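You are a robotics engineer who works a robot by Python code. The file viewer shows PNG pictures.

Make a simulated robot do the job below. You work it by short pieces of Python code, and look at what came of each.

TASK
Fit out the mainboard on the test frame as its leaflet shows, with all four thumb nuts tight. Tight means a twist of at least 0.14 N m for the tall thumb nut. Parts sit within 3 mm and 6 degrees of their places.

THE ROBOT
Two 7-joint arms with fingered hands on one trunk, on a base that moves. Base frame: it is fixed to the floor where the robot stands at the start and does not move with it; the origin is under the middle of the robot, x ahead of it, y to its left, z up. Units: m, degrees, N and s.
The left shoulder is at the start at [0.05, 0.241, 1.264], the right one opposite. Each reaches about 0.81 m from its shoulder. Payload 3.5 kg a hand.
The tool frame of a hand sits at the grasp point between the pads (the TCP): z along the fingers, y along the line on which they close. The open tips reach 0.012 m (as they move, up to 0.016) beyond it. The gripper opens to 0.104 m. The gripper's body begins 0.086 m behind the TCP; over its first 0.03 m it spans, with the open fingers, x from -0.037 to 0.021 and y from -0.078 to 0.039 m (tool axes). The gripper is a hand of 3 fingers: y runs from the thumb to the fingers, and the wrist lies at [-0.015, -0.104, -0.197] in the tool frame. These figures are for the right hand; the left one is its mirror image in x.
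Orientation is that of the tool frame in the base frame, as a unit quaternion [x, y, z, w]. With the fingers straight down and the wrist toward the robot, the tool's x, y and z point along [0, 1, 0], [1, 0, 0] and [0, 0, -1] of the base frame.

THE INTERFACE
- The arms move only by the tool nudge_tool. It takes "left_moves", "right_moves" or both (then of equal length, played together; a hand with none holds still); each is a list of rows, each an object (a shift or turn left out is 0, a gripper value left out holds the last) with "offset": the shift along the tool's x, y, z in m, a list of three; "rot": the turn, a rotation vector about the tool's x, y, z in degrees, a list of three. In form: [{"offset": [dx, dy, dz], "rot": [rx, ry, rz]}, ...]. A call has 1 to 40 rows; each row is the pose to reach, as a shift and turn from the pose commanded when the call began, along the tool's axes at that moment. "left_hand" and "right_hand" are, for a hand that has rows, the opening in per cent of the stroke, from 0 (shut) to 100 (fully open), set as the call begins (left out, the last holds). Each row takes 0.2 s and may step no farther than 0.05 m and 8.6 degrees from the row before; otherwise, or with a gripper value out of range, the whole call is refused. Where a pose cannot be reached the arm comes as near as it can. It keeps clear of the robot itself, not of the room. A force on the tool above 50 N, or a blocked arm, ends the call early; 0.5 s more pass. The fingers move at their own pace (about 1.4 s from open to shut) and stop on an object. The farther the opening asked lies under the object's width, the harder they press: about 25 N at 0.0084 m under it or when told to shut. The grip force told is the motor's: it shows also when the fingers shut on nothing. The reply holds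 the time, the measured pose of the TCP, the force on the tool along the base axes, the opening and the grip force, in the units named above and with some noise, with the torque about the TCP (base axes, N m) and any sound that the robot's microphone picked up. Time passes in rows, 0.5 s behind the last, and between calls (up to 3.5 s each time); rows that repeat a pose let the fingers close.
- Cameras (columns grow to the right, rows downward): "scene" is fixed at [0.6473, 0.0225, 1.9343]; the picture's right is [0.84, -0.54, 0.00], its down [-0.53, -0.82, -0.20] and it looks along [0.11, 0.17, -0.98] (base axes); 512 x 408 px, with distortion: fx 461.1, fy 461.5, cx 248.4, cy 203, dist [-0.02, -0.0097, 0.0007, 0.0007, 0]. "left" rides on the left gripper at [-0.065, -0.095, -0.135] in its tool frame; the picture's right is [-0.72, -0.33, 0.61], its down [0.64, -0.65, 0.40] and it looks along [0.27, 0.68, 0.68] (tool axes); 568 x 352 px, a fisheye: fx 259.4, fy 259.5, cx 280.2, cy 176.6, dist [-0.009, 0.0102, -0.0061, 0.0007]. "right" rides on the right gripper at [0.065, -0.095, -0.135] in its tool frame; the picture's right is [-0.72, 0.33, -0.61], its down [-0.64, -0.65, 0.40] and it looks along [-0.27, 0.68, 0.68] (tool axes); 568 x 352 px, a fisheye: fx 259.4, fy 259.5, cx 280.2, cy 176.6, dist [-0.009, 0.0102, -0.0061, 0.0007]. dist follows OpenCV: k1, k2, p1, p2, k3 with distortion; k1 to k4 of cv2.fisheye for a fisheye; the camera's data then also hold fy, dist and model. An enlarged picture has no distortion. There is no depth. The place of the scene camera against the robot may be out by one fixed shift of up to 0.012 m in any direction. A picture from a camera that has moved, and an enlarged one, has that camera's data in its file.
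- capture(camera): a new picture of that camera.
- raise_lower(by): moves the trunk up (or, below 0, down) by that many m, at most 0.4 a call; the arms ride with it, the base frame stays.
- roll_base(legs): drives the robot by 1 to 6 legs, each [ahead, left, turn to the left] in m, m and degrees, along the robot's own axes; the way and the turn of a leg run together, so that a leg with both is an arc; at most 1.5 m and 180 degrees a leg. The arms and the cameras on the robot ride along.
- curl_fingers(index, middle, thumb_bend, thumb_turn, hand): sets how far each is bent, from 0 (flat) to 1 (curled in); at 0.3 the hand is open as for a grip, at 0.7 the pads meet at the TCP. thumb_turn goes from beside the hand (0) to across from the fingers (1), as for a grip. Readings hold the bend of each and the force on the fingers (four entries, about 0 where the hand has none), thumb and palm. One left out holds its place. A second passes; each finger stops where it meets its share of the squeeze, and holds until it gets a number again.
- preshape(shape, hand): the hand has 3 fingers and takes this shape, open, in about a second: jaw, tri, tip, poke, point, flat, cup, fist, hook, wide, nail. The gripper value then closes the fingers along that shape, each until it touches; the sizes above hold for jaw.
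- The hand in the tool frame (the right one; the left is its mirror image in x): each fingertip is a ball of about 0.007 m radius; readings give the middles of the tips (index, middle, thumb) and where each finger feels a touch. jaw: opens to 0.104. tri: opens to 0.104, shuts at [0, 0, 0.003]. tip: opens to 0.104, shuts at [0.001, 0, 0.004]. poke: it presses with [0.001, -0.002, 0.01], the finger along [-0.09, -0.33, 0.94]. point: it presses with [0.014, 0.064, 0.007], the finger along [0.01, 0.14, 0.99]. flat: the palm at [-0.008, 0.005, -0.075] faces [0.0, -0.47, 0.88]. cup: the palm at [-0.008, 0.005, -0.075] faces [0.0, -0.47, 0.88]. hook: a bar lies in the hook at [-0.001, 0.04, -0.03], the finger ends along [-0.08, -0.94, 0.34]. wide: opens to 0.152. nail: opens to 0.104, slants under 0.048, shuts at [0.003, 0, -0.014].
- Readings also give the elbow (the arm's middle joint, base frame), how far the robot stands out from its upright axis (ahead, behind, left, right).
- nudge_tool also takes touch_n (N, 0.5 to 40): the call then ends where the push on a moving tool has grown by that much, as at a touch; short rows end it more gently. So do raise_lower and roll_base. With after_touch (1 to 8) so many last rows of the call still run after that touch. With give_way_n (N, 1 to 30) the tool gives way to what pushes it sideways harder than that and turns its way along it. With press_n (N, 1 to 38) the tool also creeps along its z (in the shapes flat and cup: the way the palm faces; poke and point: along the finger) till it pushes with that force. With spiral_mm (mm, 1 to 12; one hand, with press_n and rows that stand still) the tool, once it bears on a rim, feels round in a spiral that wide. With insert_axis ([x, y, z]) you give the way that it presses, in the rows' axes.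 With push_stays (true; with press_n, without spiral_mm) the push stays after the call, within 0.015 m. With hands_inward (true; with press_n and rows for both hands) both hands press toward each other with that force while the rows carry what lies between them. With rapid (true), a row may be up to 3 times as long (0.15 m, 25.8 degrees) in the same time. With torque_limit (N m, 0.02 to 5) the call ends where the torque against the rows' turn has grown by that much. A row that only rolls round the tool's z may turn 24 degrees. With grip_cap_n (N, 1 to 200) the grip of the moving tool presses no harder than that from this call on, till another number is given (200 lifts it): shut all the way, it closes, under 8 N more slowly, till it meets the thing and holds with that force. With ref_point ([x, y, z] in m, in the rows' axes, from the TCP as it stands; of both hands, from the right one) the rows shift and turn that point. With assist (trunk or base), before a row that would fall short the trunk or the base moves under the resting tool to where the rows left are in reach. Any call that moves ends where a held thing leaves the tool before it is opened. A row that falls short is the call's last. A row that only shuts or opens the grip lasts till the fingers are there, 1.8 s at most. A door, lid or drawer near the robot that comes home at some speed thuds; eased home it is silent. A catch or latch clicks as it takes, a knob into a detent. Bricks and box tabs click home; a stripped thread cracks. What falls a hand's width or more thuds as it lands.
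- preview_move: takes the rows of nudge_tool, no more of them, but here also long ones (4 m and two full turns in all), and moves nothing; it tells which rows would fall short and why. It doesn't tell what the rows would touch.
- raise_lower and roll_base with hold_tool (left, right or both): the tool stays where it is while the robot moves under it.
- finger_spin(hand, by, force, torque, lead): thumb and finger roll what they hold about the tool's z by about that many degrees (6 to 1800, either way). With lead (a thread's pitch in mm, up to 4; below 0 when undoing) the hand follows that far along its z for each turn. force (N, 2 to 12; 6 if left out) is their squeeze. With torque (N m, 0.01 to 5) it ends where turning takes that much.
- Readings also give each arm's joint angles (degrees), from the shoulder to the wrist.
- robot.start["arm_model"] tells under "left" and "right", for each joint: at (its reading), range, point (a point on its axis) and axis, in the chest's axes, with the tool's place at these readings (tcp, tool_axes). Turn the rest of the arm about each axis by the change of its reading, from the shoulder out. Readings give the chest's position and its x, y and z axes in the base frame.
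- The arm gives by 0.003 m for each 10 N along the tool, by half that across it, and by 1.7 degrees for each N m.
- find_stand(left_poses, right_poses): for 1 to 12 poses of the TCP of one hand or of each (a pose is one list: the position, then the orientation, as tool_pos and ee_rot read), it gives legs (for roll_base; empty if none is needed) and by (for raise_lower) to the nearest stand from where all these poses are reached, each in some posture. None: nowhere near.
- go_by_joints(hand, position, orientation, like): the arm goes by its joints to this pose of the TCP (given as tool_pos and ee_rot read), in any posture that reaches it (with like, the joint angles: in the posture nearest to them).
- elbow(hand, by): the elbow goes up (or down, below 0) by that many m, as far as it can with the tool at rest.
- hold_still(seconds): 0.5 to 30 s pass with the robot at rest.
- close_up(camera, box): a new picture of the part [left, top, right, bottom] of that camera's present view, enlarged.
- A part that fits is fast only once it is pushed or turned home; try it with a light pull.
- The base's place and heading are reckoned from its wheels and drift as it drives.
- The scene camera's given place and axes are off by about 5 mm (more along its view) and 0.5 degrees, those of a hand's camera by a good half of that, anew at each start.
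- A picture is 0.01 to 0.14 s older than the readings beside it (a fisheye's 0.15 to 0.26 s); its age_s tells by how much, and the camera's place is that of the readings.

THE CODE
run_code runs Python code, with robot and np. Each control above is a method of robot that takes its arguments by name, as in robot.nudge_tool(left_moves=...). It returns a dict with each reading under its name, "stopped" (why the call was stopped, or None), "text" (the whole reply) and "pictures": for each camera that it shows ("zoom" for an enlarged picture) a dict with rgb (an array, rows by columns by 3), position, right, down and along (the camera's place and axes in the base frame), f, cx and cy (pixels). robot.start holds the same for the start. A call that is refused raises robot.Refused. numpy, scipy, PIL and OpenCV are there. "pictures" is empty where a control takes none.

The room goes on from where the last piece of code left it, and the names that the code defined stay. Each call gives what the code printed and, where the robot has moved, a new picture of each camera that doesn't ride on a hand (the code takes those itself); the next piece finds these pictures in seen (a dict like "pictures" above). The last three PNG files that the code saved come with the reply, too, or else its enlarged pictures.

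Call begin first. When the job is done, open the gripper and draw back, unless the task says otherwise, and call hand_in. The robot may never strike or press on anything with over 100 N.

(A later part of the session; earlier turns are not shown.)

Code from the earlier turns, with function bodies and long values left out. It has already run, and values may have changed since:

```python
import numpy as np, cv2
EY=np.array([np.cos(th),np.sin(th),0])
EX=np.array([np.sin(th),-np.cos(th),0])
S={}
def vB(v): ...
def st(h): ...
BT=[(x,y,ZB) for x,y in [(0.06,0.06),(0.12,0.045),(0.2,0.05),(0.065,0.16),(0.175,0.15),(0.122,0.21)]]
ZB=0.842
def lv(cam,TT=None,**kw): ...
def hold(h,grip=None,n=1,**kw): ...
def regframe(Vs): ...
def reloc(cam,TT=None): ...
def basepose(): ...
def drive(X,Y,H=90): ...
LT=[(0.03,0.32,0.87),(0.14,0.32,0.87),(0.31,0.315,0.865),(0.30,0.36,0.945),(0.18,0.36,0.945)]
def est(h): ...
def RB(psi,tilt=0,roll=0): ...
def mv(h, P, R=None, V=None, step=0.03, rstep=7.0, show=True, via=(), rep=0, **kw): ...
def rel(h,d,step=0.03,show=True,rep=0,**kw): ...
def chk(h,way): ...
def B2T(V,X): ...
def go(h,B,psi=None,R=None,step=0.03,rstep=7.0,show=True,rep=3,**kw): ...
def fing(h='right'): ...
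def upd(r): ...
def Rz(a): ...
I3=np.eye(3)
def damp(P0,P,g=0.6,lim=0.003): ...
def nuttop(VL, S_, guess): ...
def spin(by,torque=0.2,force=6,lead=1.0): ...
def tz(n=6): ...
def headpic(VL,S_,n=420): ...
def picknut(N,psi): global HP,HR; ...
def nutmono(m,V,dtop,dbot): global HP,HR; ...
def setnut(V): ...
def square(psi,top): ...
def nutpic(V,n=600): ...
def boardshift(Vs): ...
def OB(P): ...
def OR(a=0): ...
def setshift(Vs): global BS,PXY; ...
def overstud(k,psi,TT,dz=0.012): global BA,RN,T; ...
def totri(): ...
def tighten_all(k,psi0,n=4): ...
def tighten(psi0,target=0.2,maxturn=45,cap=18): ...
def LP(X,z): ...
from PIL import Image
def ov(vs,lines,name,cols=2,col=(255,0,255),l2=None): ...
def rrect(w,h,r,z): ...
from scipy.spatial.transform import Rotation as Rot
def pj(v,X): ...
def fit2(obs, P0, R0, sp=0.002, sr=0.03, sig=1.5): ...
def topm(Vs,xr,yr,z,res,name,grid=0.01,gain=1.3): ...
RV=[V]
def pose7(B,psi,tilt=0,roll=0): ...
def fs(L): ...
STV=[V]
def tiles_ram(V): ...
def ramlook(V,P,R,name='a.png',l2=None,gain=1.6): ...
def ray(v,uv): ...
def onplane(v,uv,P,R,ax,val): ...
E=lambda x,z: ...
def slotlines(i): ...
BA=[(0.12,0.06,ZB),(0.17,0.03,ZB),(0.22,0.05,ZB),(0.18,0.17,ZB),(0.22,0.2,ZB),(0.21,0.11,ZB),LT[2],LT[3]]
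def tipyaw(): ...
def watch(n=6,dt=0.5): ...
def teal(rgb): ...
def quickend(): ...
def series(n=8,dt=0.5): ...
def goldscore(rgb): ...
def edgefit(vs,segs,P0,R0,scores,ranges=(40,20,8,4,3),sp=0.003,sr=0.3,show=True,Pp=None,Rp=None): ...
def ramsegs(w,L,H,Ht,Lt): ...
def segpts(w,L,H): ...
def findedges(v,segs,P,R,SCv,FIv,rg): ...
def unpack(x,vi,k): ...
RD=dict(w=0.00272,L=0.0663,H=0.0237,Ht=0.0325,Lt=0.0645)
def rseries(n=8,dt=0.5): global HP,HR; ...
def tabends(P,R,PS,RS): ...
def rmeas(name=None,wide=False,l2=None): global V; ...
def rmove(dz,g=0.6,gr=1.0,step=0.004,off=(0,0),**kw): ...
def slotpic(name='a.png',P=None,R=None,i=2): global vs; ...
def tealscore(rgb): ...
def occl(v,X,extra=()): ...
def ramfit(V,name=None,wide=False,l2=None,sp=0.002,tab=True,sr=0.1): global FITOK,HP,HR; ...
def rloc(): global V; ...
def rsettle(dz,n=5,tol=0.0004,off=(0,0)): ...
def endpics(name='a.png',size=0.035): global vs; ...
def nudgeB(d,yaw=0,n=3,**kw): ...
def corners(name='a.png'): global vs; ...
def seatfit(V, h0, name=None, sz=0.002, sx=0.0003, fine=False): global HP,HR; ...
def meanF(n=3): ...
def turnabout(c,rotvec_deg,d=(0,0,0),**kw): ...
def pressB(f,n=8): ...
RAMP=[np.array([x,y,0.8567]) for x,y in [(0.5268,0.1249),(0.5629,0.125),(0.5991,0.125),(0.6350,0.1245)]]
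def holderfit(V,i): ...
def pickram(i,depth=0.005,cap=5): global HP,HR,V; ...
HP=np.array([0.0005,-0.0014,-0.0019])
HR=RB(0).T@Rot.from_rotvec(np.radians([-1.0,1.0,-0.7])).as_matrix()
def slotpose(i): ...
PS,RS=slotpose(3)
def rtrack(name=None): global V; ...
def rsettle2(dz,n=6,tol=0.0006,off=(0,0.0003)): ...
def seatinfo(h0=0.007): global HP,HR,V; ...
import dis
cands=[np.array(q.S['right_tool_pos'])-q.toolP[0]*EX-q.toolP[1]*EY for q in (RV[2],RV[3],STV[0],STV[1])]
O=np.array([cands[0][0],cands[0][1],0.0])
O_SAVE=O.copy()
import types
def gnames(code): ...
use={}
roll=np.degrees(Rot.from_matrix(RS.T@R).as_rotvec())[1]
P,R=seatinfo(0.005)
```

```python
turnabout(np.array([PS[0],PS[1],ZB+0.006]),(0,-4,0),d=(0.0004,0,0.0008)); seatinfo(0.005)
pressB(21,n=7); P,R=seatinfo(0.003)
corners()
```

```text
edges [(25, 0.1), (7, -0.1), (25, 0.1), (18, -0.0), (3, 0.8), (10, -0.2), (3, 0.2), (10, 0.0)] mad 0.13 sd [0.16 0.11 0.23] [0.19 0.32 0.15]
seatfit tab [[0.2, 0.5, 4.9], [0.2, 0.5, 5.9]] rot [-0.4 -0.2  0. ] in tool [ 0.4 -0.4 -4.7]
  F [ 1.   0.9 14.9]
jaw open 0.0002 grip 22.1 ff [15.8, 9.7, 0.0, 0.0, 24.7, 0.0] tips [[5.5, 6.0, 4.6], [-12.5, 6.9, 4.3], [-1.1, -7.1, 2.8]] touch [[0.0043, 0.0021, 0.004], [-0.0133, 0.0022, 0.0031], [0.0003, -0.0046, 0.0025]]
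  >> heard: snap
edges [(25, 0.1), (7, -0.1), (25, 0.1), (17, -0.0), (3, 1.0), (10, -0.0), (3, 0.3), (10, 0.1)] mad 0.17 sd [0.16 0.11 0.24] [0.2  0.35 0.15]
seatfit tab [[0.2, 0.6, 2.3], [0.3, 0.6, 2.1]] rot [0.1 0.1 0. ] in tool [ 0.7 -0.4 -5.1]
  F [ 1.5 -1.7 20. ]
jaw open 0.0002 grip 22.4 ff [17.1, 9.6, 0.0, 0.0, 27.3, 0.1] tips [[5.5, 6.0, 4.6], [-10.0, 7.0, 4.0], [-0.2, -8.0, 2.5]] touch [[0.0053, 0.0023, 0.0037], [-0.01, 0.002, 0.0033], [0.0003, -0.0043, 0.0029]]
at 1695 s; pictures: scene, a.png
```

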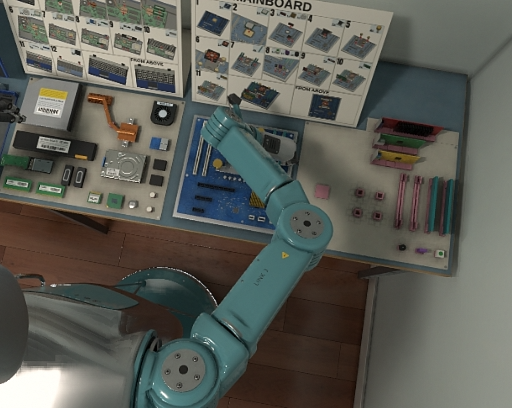

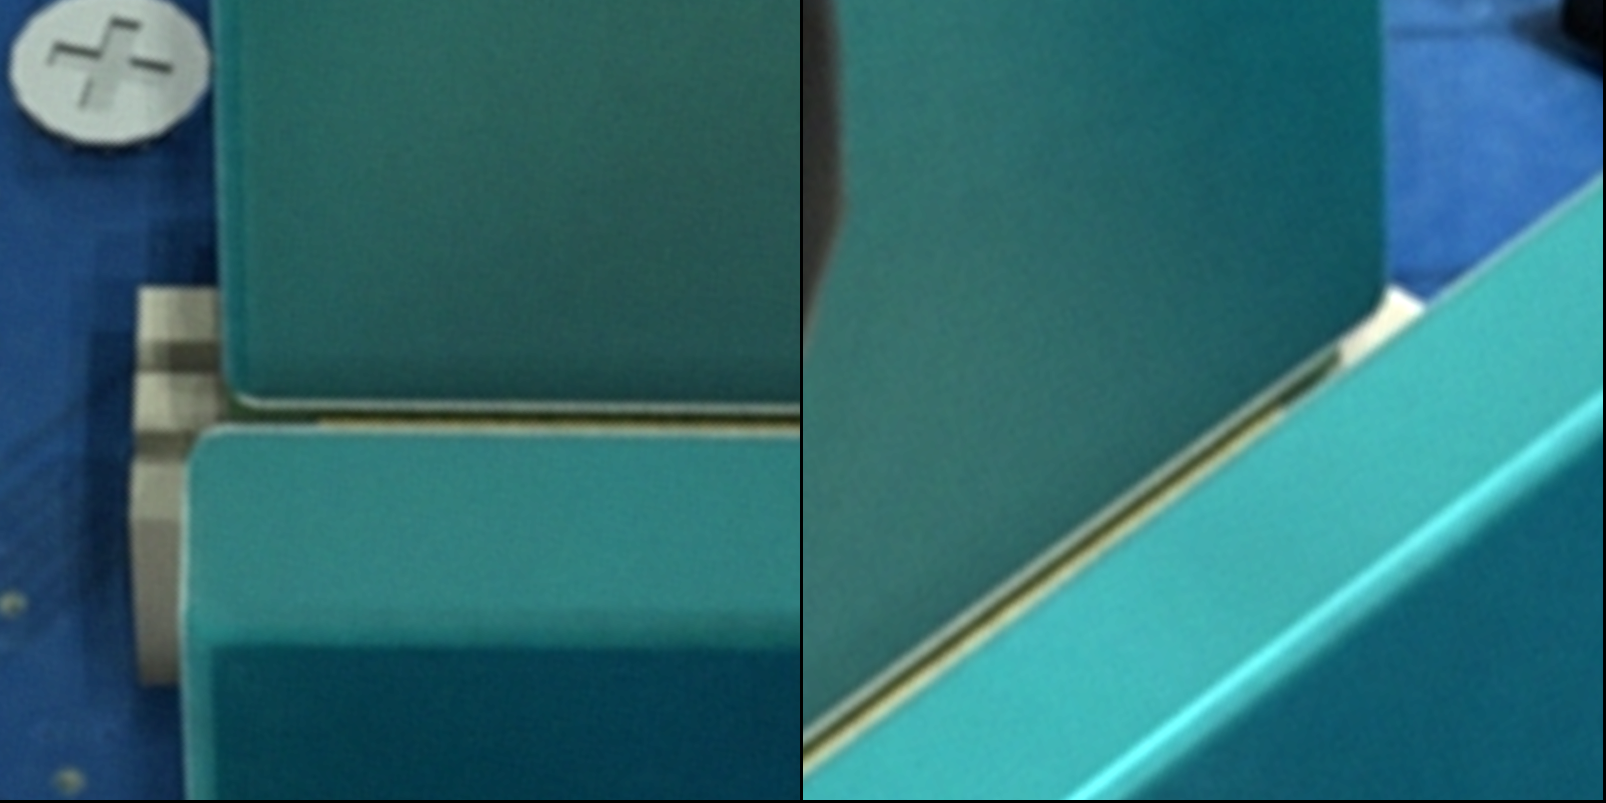

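```python
def unload(lim=2.0):
    for i in range(4):
        f=meanF(2); print('F',f.round(1))
        if f[2]<lim: break
        rel('right',(0,0,min(0.004,f[2]*0.00027)),step=0.001,rep=1,show=False)
def letgo(dx=0.0,op=7):
    unload(); hold('right',0,n=2,grip_cap_n=3); hold('right',op,n=2); fing()
    if dx: rel('right',(dx,0,0.001),step=0.001,show=False)
    rel('right',(0,0,0.016),step=0.002,rep=0,touch_n=6)
letgo(0.001)
hold('right',14,n=1)
rel('right',(0,0,0.03),step=0.01,show=False)
go('right',(0.235,0.165,0.96),psi=0)
V=lv('right',BA); P,R=seatfit(V,0.002,'a.png')
```

```text
F [ 1.  -1.6 20.9]
F [ 1.   2.3 11.2]
F [1.4 0.6 7.6]
F [-0.   1.1  3.4]
jaw open 0.0059 grip 0.1 ff [0.1, 0.0, 0.0, 0.0, 2.0, 0.1] tips [[5.8, 9.9, 5.0], [-10.3, 10.1, 3.3], [-0.2, -12.5, 3.0]] touch [None, None, [0.0005, -0.0262, -0.0056]]
right B [224.7 166.6 888. ] psi -0.9 z [ 0.1    0.023 -0.995] F [-0.6  0.2 -0.8] T [0.02 0.02 0.03] open 0.0075 grip 0.1 q [67, 34, -84, 80, 40, -109, 138] elb [ 281.  -51. 1143.] stop None
right B [236.5 167.7 958.2] psi 0.4 z [ 0.  0. -1.] F [-0.1 -0.2  0.9] T [-0.03  0.02 -0.01] open 0.0141 grip 0.1 q [75, 42, -82, 89, 49, -112, 133] elb [ 318.  -57. 1188.] stop None
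loc right [64, 131] rms 0.27 sd [0.1  0.14 0.07] tcp [235.21 166.07 958.6 ] vs read [-0.9 -0.  -0.1] rot [0.09 0.03 0.01]
edges [(25, -0.1), (14, 0.2), (25, -0.1), (20, 0.0), (3, -0.5), (10, 0.1), (3, -1.1), (10, 0.1)] mad 0.09 sd [0.15 0.16 0.46] [0.36 0.21 0.13]
seatfit tab [[-0.1, 0.4, 2.1], [-0.2, 0.4, 2.2]] rot [-0.   0.4 -0.1] in tool [  1.3 -13.9  82. ]
at 1709 s; pictures: scene, a.png
```

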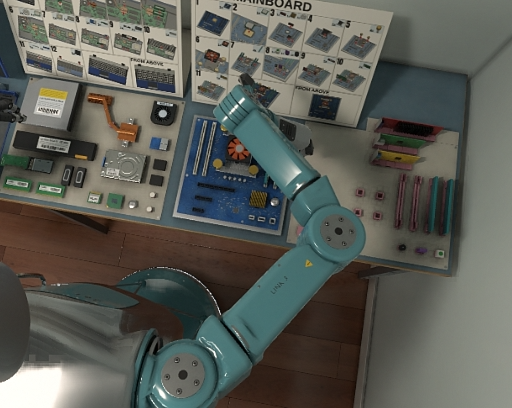

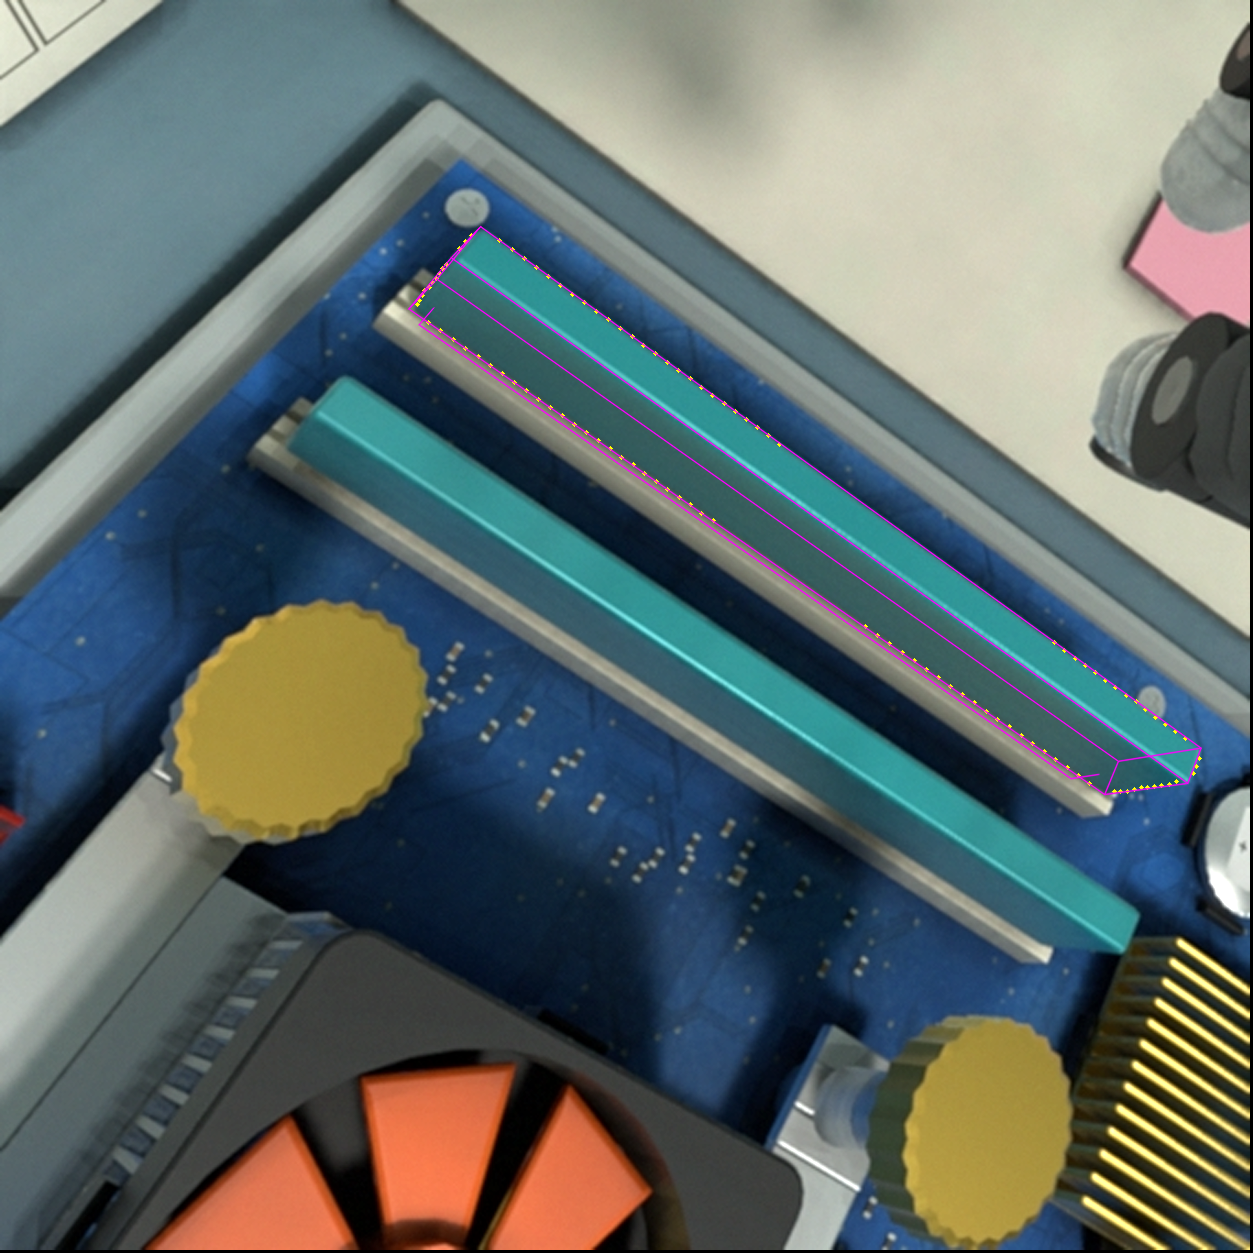

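```python
print(chk('right',[((0.45,0.125,0.94),(0,)),((0.599,0.125,0.9),(0,)),((0.599,0.125,0.853),(0,)),((0.599,0.125,0.92),(0,))]))
print(chk('right',[((0.45,0.125,0.94),(0,)),((0.635,0.125,0.9),(0,)),((0.635,0.125,0.853),(0,)),((0.635,0.125,0.92),(0,))]))
print(chk('right',[((0.025,0.167,0.95),(-8,)),((0.025,0.167,0.87),(-8,)),((0.025,0.167,0.87),(8,6,))]))
print(basepose(), S['trunk travel left (down, up)'])
```

```text
True
right hand would fall short: row 5, 6 (row 5: the arm is stretched; short by 0.041 m and 0.0 degrees; another posture of the arm reaches the last pose; with assist the robot looks for a place from which the rows are in reach)
right fingertips at the last pose, as now bent (base frame): [[1.17, -0.05, 0.916], [1.159, -0.063, 0.917], [1.145, -0.035, 0.917]]
False
True
(array([-0.1007, -0.3399]), np.float64(90.62806256885636)) [-0.361, 0.393]
at 1709 s; pictures: scene
```

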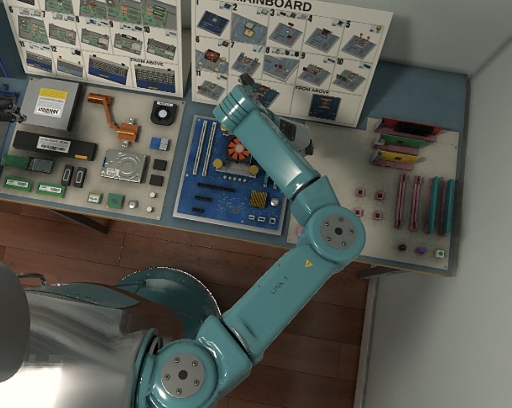

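```python
def restand(X,tiles):
    global STV,V,O_SAVE
    drive(X,-0.343); upd(robot.hold_still(seconds=0.6)); V=reloc('right',tiles); STV=[V]; O_SAVE=O.copy(); st('right')
def pickram2(i,depth=0.005):
    global V,HP,HR
    hold('right',14,n=1)
    Rg=RB(0); Tm=RAMP[i]
    mv('right',Tm+[0,0,0.03],Rg,step=0.02,rep=3,show=False)
    V=est('right'); Tm=holderfit(V,i); Pg=Tm+[0.0003,0.0,0.0037]
    mv('right',damp(V.P,Pg,0.8,0.02)*[1,1,0]+[0,0,Pg[2]+0.010],Rg,V,step=0.008,rep=2,show=False)
    for k in range(3):
        V=est('right'); Tm=holderfit(V,i); Pg=Tm+[0.0003,0.0,0.0037]
        print('err',((V.P-Pg)*1000).round(1),vB(S['right_ft_force']).round(1),S['stopped'],S.get('right_touch'))
        if np.abs(V.P-Pg).max()<0.001 or k==2 or vB(S['right_ft_force'])[2]>2.5: break
        mv('right',damp(V.P,Pg,0.6)*[1,1,0]+[0,0,Pg[2] if k==0 else (Pg[2]+V.P[2])/2],Rg,V,step=0.003,rep=2,touch_n=3,show=False)
    hold('right',9,n=2)
    mv('right',V.P*[1,1,0]+[0,0,Pg[2]-depth],Rg,V,step=0.0015,rep=2,touch_n=3,show=False)
    V=est('right'); Tm=holderfit(V,i); print('in tool',(B2T(V,Tm)*1000).round(1),vB(S['right_ft_force']).round(1),S['stopped'],S.get('right_touch'))
    return Tm
restand(-0.03,BA)
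go('right',(0.48,0.125,0.94),psi=0,step=0.03,rep=0)
Tm=pickram2(2); fing()
vs=ramlook(V,Tm,I3)
```

```text
base (array([-0.0303, -0.3451]), np.float64(90.42806256885635)) None
coarse 0.27 1.0 25 40
no loc; tcp [280.8 119.2 958.7]
frame moved [0. 0.] 0.0 resid [[0.0, 0.0, 0.0]]
right B [280.8 120.  958.4] psi -0.6 z [ 0.003  0.001 -1.   ] F [-0.2 -1.  -0.1] T [ 0.01 -0.02 -0.01] open 0.0141 grip 0.0 q [75, 42, -82, 89, 49, -112, 133] elb [ 358. -105. 1189.] stop None
right B [478.6 125.4 938.3] psi -0.0 z [-0.002 -0.004 -1.   ] F [ 0.5 -0.9 -0.1] T [ 0.01 -0.02 -0.01] open 0.0141 grip 0.1 q [73, 57, -81, 71, 46, -89, 109] elb [ 412. -158. 1198.] stop None
few edges 8
holder fit [0.9 0.  0. ]
few edges 4
holder fit [0. 0. 0.]
err [ 1.3 -0.7 10.3] [-0.6 -0.7  1.5] None None
few edges 4
holder fit [0. 0. 0.]
err [ 0.6 -0.2  8.6] [ 0.9 -0.1  0.2] stopped in row 2 (right hand): the force on the tool changed by as much as was asked; the commanded pose now lies on the row's line, as far along as the tool got [None, [-0.0093, 0.0123, 0.0121], None]
few edges 3
holder fit [0. 0. 0.]
err [0.2 0.1 8.2] [-0.8 -0.7  1. ] stopped in row 3 (right hand): the force on the tool changed by as much as was asked; the commanded pose now lies on the row's line, as far along as the tool got [None, [-0.0061, 0.0112, 0.0116], None]
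few edges 5
holder fit [0. 0. 0.]
in tool [ 0.1 -0.4 12.8] [0.8 0.7 0.9] stopped in row 3 (right hand): the force on the tool changed by as much as was asked; the commanded pose now lies on the row's line, as far along as the tool got [None, [-0.0062, 0.0089, 0.0109], None]
jaw open 0.0097 grip 0.0 ff [0.2, 0.5, 0.1, 0.0, 0.0, 0.0] tips [[5.2, 12.5, 4.1], [-9.9, 12.1, 4.5], [0.3, -11.6, 3.1]] touch [None, [-0.0062, 0.0089, 0.0109], None]
at 1721 s; pictures: scene, a.png
```

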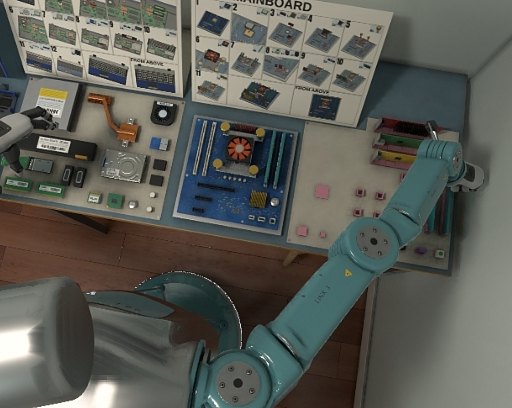

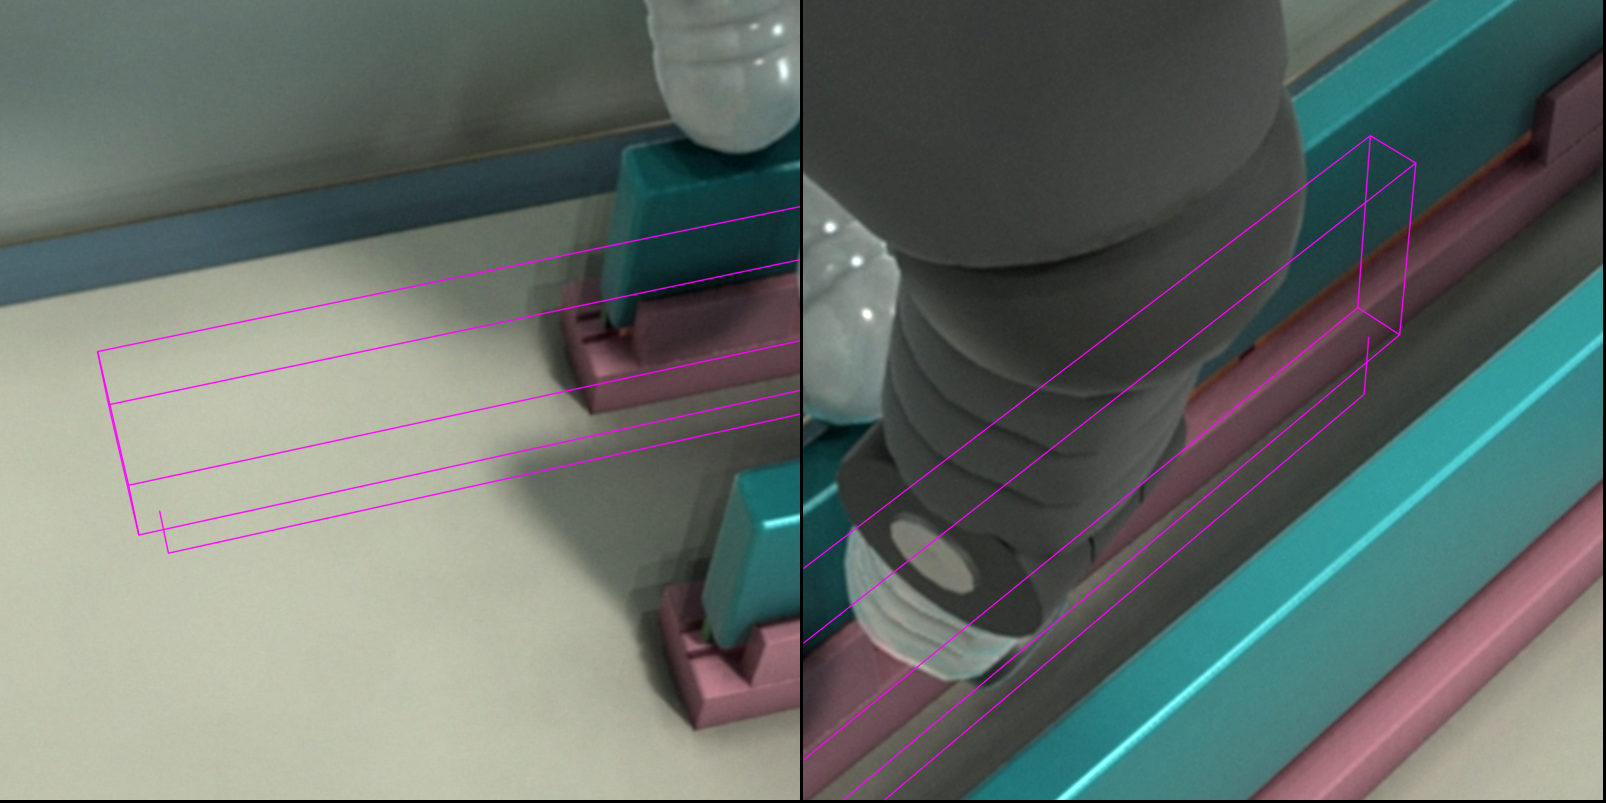

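```python
rel('right',(0,0,0.03),step=0.006,show=False)
rel('right',(-0.05,-0.02,0.06),step=0.015,show=False)
q=RV[3]; Mb=q.toolR@Rot.from_quat(q.S['right_ee_rot']).as_matrix().T; print(Mb.round(4),EX,EY)
EX=np.array([Mb[0,0],Mb[0,1],0.]); EX/=np.linalg.norm(EX); EY=np.array([-EX[1],EX[0],0.])
O=np.array(q.S['right_tool_pos'])-q.toolP[0]*EX-q.toolP[1]*EY; O[2]=0; print(O,EX,EY)
st('right'); print(basepose())
def restand(X,tiles):
    global STV,V,O,EX,EY
    if X is not None: drive(X,-0.343); upd(robot.hold_still(seconds=0.6))
    V=lv('right',tiles)
    if V.loc: STV=[V]; regframe(STV); V=lv('right',tiles)
    st('right'); return V.loc
go('right',(0.30,0.13,0.98),psi=20,step=0.03,rep=0)
go('right',(0.19,0.12,0.99),psi=45,step=0.03)
print(restand(None,BT+LT[:4]))
```

```text
[[ 0.7428 -0.6695  0.    ]
 [ 0.6695  0.7428 -0.    ]
 [-0.      0.      1.    ]] [ 0.7544 -0.6564  0.    ] [0.6564 0.7544 0.    ]
[0.6032 0.288  0.    ] [ 0.7428 -0.6695  0.    ] [0.6695 0.7428 0.    ]
right B [575.  152.  959.8] psi 1.0 z [-0.003 -0.001 -1.   ] F [0.2 0.4 0. ] T [-0.03  0.    0.03] open 0.0098 grip 0.1 q [73, 64, -78, 68, 47, -84, 99] elb [ 468. -138. 1210.] stop None
(array([-0.03  , -0.3451]), np.float64(90.42806256885635))
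right B [299.  130.  980.4] psi 19.9 z [ 0.002  0.001 -1.   ] F [-0.  -0.1  0.4] T [-0.01  0.04 -0.02] open 0.0098 grip 0.0 q [73, 51, -79, 109, 44, -110, 122] elb [ 423.  -93. 1191.] stop None
right B [189.4 121.9 988.2] psi 45.2 z [-0.008 -0.002 -1.   ] F [ 0.1 -0.3  0.3] T [ 0.02  0.02 -0.01] open 0.0098 grip 0.0 q [77, 43, -84, 118, 42, -108, 114] elb [ 392.  -63. 1190.] stop None
loc right [298, 394] rms 0.22 sd [0.06 0.08 0.05] tcp [190.19 120.2  988.27] vs read [ 0.7 -0.5 -0.6] rot [-0.03 -0.02  0.13]
frame moved [-1.   0.9] -0.13 resid [[0.0, -0.0, -0.6]]
loc right [299, 396] rms 0.20 sd [0.06 0.08 0.05] tcp [190.21 120.17 988.27] vs read [ 0.  -0.  -0.6] rot [-0.02 -0.01  0.01]
right B [190.1 121.4 988.2] psi 45.3 z [-0.008 -0.002 -1.   ] F [ 0.1 -0.3  0.3] T [ 0.02  0.02 -0.01] open 0.0098 grip 0.0 q [77, 43, -84, 118, 42, -108, 114] elb [ 394.  -63. 1190.] stop None
True
at 1728 s; pictures: scene, 4357_zoom.png, 4358_zoom.png, 4359_zoom.png
```

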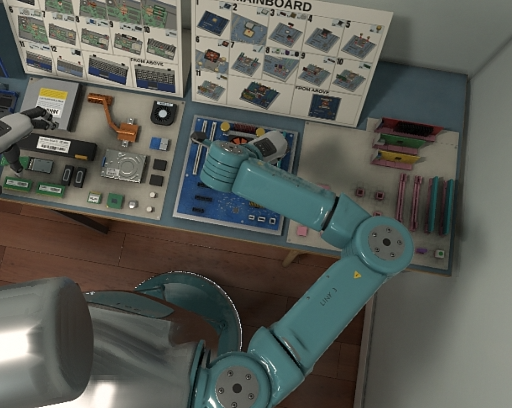

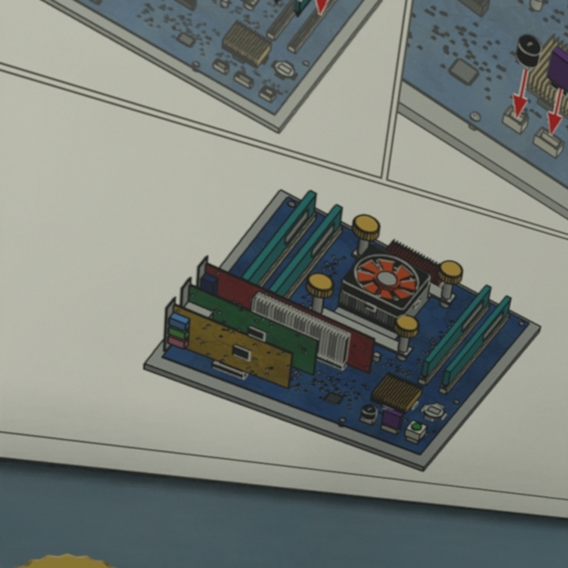

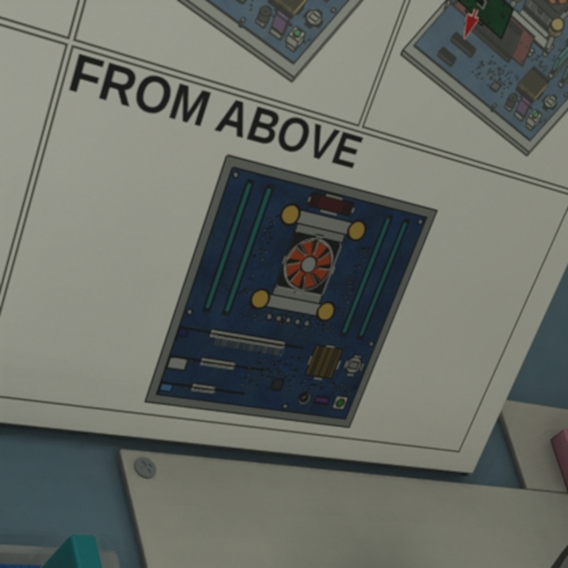

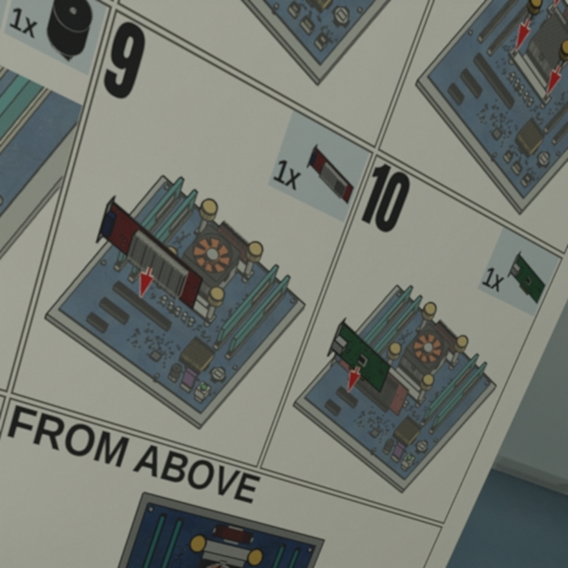

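```python
def holderfit(V,i):
    T0=RAMP[i]; V.tile(T0+[0,0.012,-0.012],0.15); t=V.tiles[-1]
    segs=ramsegs(**RD); segs=[segs[0],segs[1],((-0.00272,0.012,-0.0237),(-0.00272,0.04,-0.0237),(0,0,1),0,12),((-0.00272,-0.015,-0.0237),(-0.00272,-0.04,-0.0237),(0,0,1),0,10)]+segs[6:9]
    P,R,obs=edgefit([t],segs,T0,I3,[tealscore],ranges=(14,8,4,3),sp=(0.002,0.002,0.0006),sr=(0.002,0.01,0.004),show=False)
    print('holder fit',((P-T0)*1000).round(1),len(obs),round(EMAD,2))
    if EMAD>0.5 or len(obs)<35 or np.abs(P-T0).max()>0.004: raise RuntimeError('stick not found')
    return P
go('right',(0.33,0.125,0.96),psi=10,step=0.03,rep=0,show=False)
go('right',(0.48,0.125,0.94),psi=0,step=0.03,rep=0)
Tm=pickram2(2); fing()
vs=ramlook(V,Tm,I3)
```

```text
right B [478.6 124.4 938.8] psi -0.2 z [ 0.  0. -1.] F [-0.1  0.1 -0.2] T [-0.01 -0.01  0.01] open 0.0098 grip 0.0 q [68, 64, -77, 89, 46, -96, 118] elb [ 468. -145. 1198.] stop None
holder fit [ 0.8 -0.2  0.7] 64 0.12
holder fit [-0.1 -0.3 -0.3] 56 0.14
err [ 0.1 -0.  10.6] [ 0.3 -0.1 -0.2] None None
holder fit [ 0.2 -0.   0.7] 56 0.14
err [0.3 0.1 0. ] [-0.4  0.2  0.4] None None
holder fit [-0.2 -0.6  0.6] 59 0.13
in tool [-1.5 -0.5 -0.5] [-0.6  0.2  0.8] None [None, [-0.0126, 0.0324, -0.0012], None]
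jaw open 0.0118 grip 0.1 ff [0.0, 0.4, 0.0, 0.1, 0.1, 0.0] tips [[6.0, 12.3, 3.4], [-11.1, 12.7, 4.0], [0.0, -13.0, 2.6]] touch [None, [-0.0126, 0.0324, -0.0012], None]
at 1739 s; pictures: scene, a.png
```

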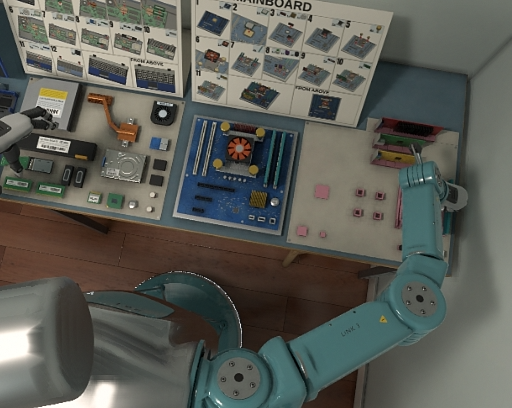

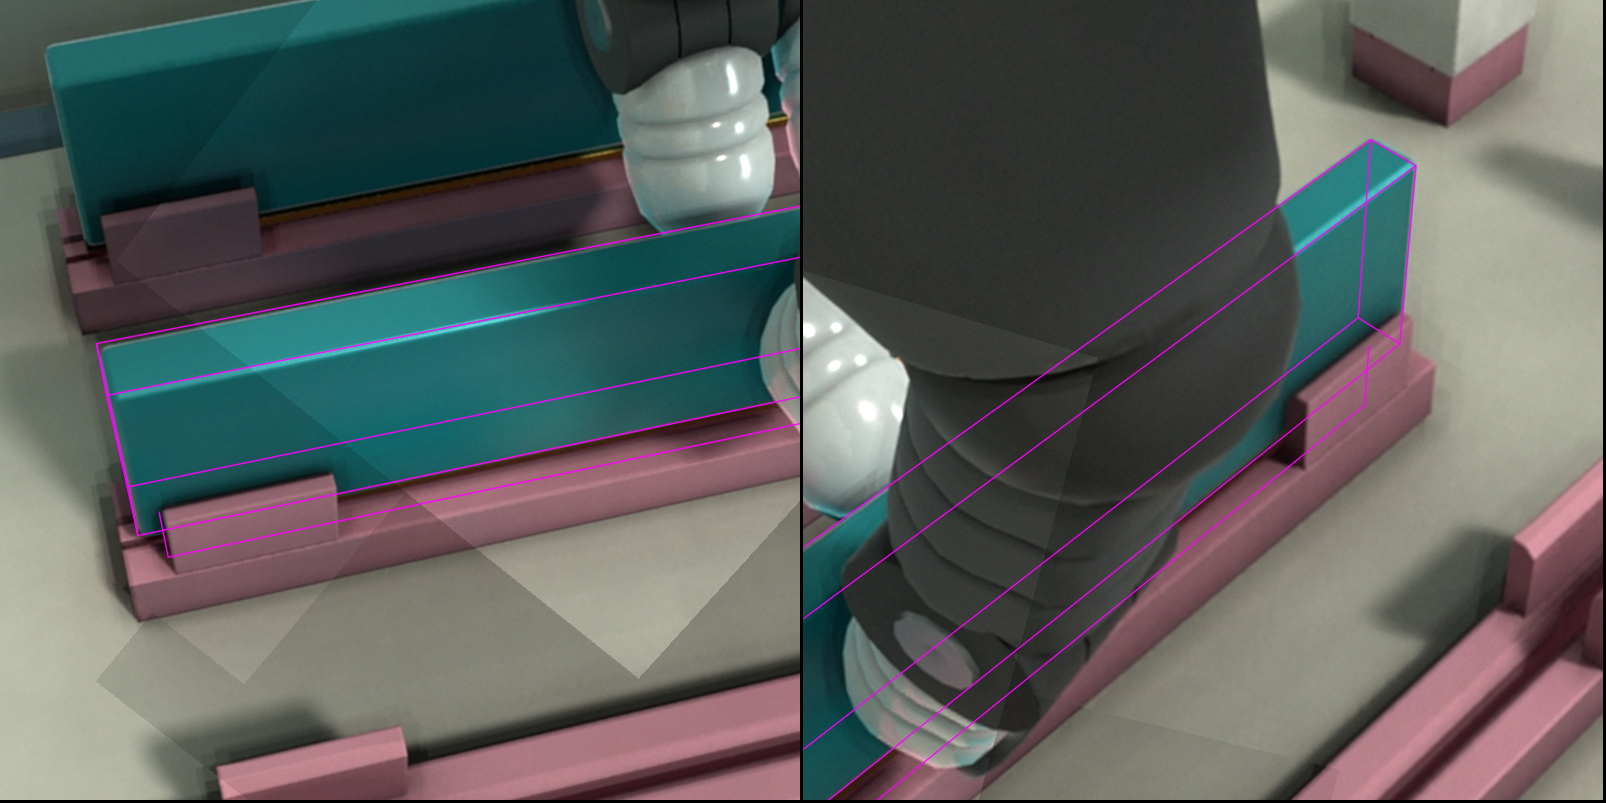

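```python
def takeram(i):
    global V,HP,HR
    hold('right',0,n=6,grip_cap_n=5); fing()
    V=est('right'); Tm=holderfit(V,i); HP=B2T(V,Tm); HR=V.Rt.T@I3; print(HP*1000)
    assert HP[2]<-0.0005
    r=rel('right',(0,0,0.016),step=0.003,touch_n=6); assert not r['stopped']
    rel('right',(0,0,0.045),step=0.012,rep=1,show=False)
    go('right',(0.31,0.17,0.915),psi=0,step=0.015,show=False)
    go('right',(0.31,0.17,0.885),psi=0,step=0.01)
    V=lv('right',BA); ramfit(V,wide=True); upd(robot.hold_still(seconds=1)); V=lv('right',BA,show=False); ramfit(V,'a.png'); fing()
rel('right',(0,-0.0008,-0.0013),step=0.0013,rep=0,show=False)
takeram(2)
```

```text
jaw open 0.0014 grip 5.1 ff [2.7, 2.2, 0.0, 0.1, 4.7, 0.0] tips [[6.1, 6.7, 3.7], [-11.0, 6.3, 4.2], [-0.3, -9.7, 3.2]] touch [[0.0059, 0.0022, 0.0037], [-0.0115, 0.0018, 0.004], [0.0006, -0.0043, 0.0036]]
holder fit [0.1 0.5 0.5] 64 0.16
[-0.2581 -1.0333 -2.1946]
right B [599.  125.7 869.5] psi 0.3 z [-0.002  0.01  -1.   ] F [ 1.  -0.3  0. ] T [0.07 0.02 0.  ] open 0.0013 grip 4.9 q [62, 62, -79, 60, 46, -71, 103] elb [ 461. -148. 1178.] stop None
right B [310.3 168.3 883.2] psi 0.2 z [ 0.005 -0.004 -1.   ] F [-0.1  0.9 -0.6] T [0.03 0.03 0.03] open 0.0017 grip 5.1 q [67, 38, -81, 79, 43, -104, 132] elb [ 369.  -63. 1148.] stop None
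loc right [15, 71] rms 0.34 sd [0.12 0.21 0.08] tcp [309.51 168.78 884.06] vs read [-1.2  0.7 -0.4] rot [ 0.    0.01 -0.27]
edges [(25, 0.1), (8, 0.1), (25, 0.1), (17, 0.4), (20, 0.1), (15, -0.5), (3, 0.1), (10, -0.0), (3, 0.0), (10, -0.0)] mad 0.13 sd [0.39 0.12 0.44] [0.42 0.27 0.3 ]
OK in tool [-0.7 -1.1 -1.5] rot [ 0.7  1.6 -3.3] world [ 0.6  1.4 -3.3] [308.4 168.1 885.5]
edges [(25, 0.1), (9, 0.1), (25, 0.0), (18, 0.3), (20, 0.0), (15, -0.3), (3, 0.3), (10, -0.1), (3, 0.1), (10, -0.0)] mad 0.13 sd [0.38 0.13 0.43] [0.42 0.27 0.3 ]
OK in tool [-0.6 -1.2 -1.5] rot [ 0.7  1.5 -3.8] world [ 0.6  1.3 -3.8] [308.5 168.1 885.7]
jaw open 0.0017 grip 5.2 ff [3.1, 1.8, 0.1, 0.1, 4.7, 0.0] tips [[5.1, 7.4, 3.5], [-11.1, 6.8, 3.5], [-0.3, -9.7, 3.2]] touch [[0.0061, 0.0021, 0.0037], [-0.0114, 0.0016, 0.0042], [0.0005, -0.0053, 0.0026]]
at 1751 s; pictures: scene, a.png
```

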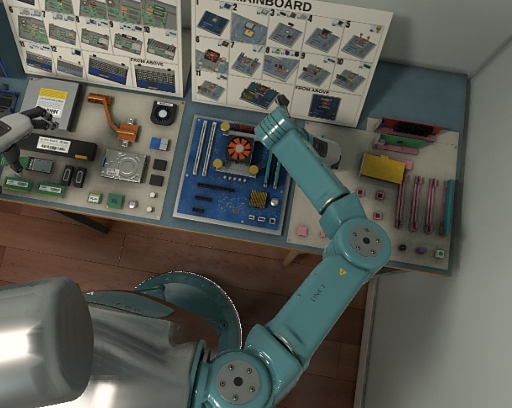

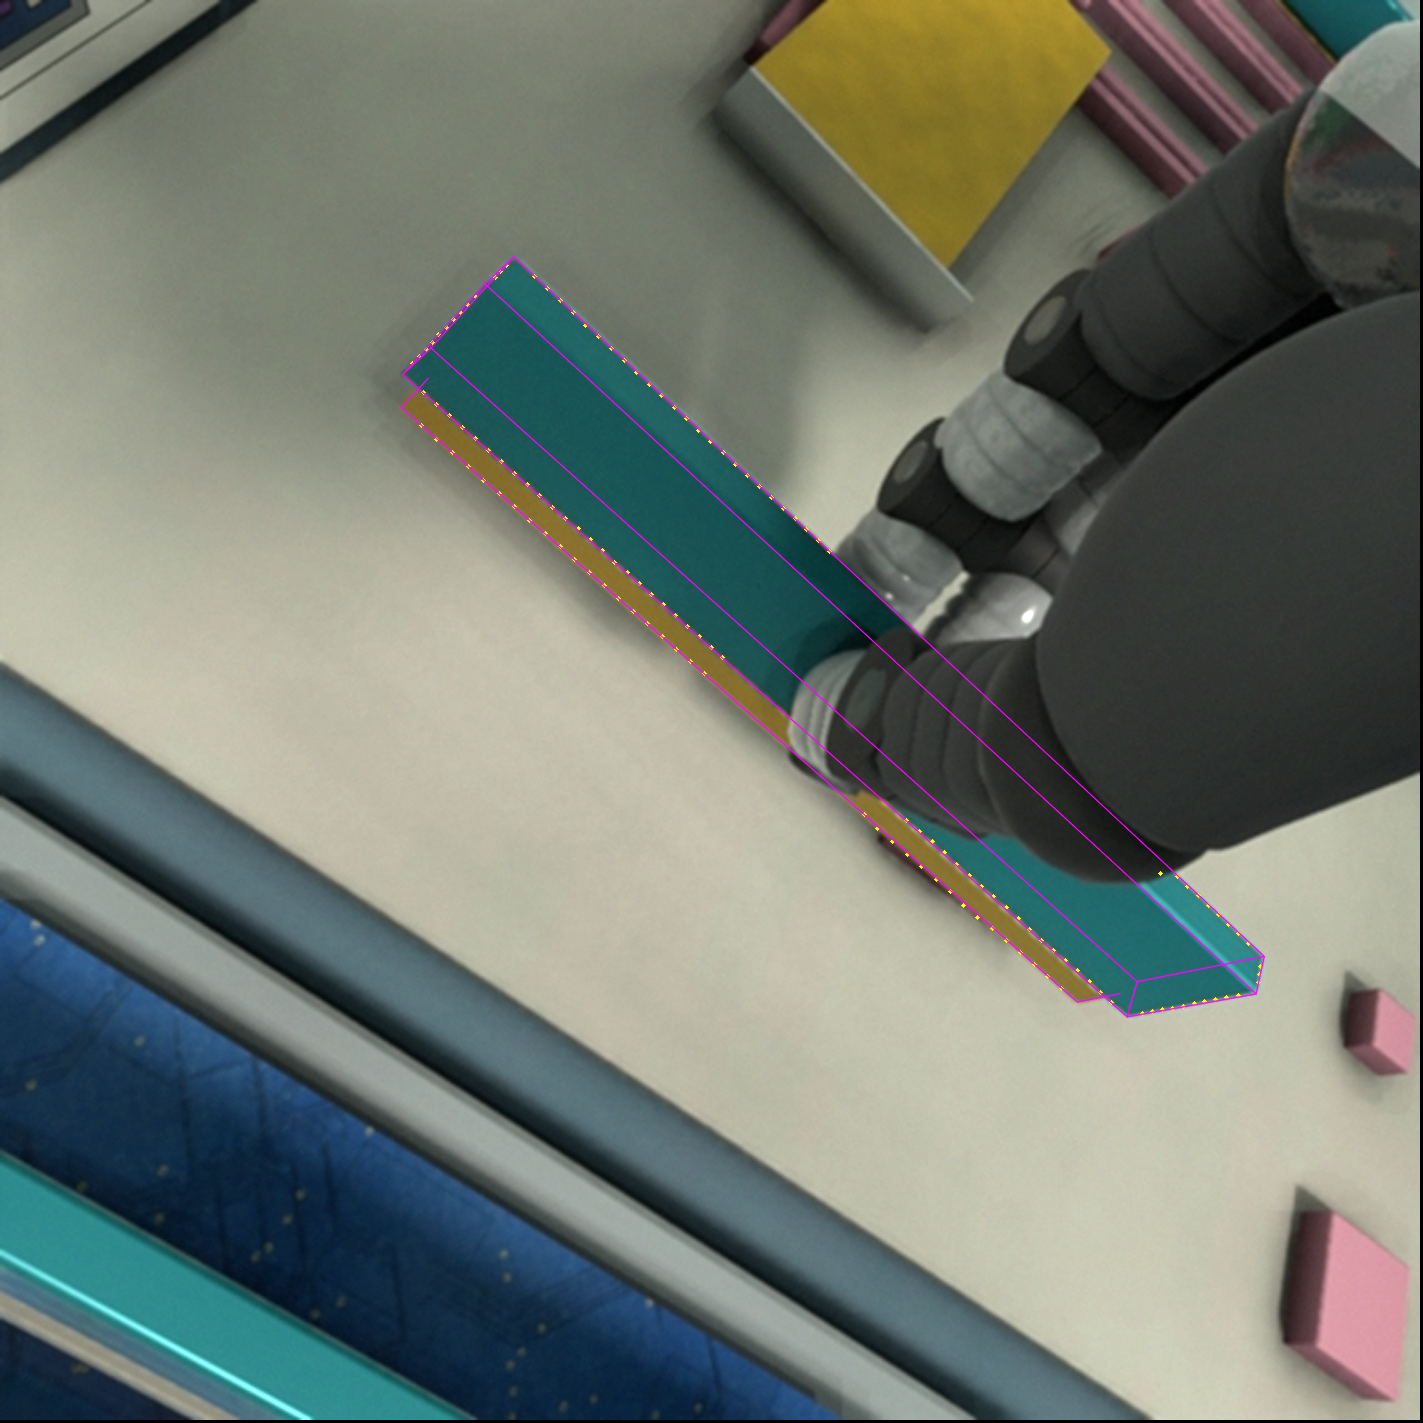

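```python
rel('right',(0,0,0.075),step=0.012,rep=2)
V=lv('right',BA+[LT[1],LT[4]]); YV=[V]
V.look(np.array([0.50,0.22,0.84]),0.24,'a.png',n=1100,gain=1.4)
z=robot.close_up(camera='scene',box=[345,110,465,205])['pictures']['zoom']
Image.fromarray(z['rgb']).resize((z['rgb'].shape[1]*2,z['rgb'].shape[0]*2),Image.BICUBIC).save('b.png')
```

```text
right B [312.5 168.2 959.1] psi 0.2 z [ 0.005 -0.004 -1.   ] F [-0.1 -0.2 -1.1] T [ 0.01 -0.01  0.01] open 0.0017 grip 5.4 q [75, 41, -80, 87, 48, -112, 131] elb [ 386.  -58. 1185.] stop None
loc right [39, 121] rms 0.28 sd [0.11 0.19 0.05] tcp [310.74 168.1  958.92] vs read [-1.9  0.  -0.3] rot [ 0.12  0.03 -0.25]
at 1753 s; pictures: scene, a.png, b.png
```

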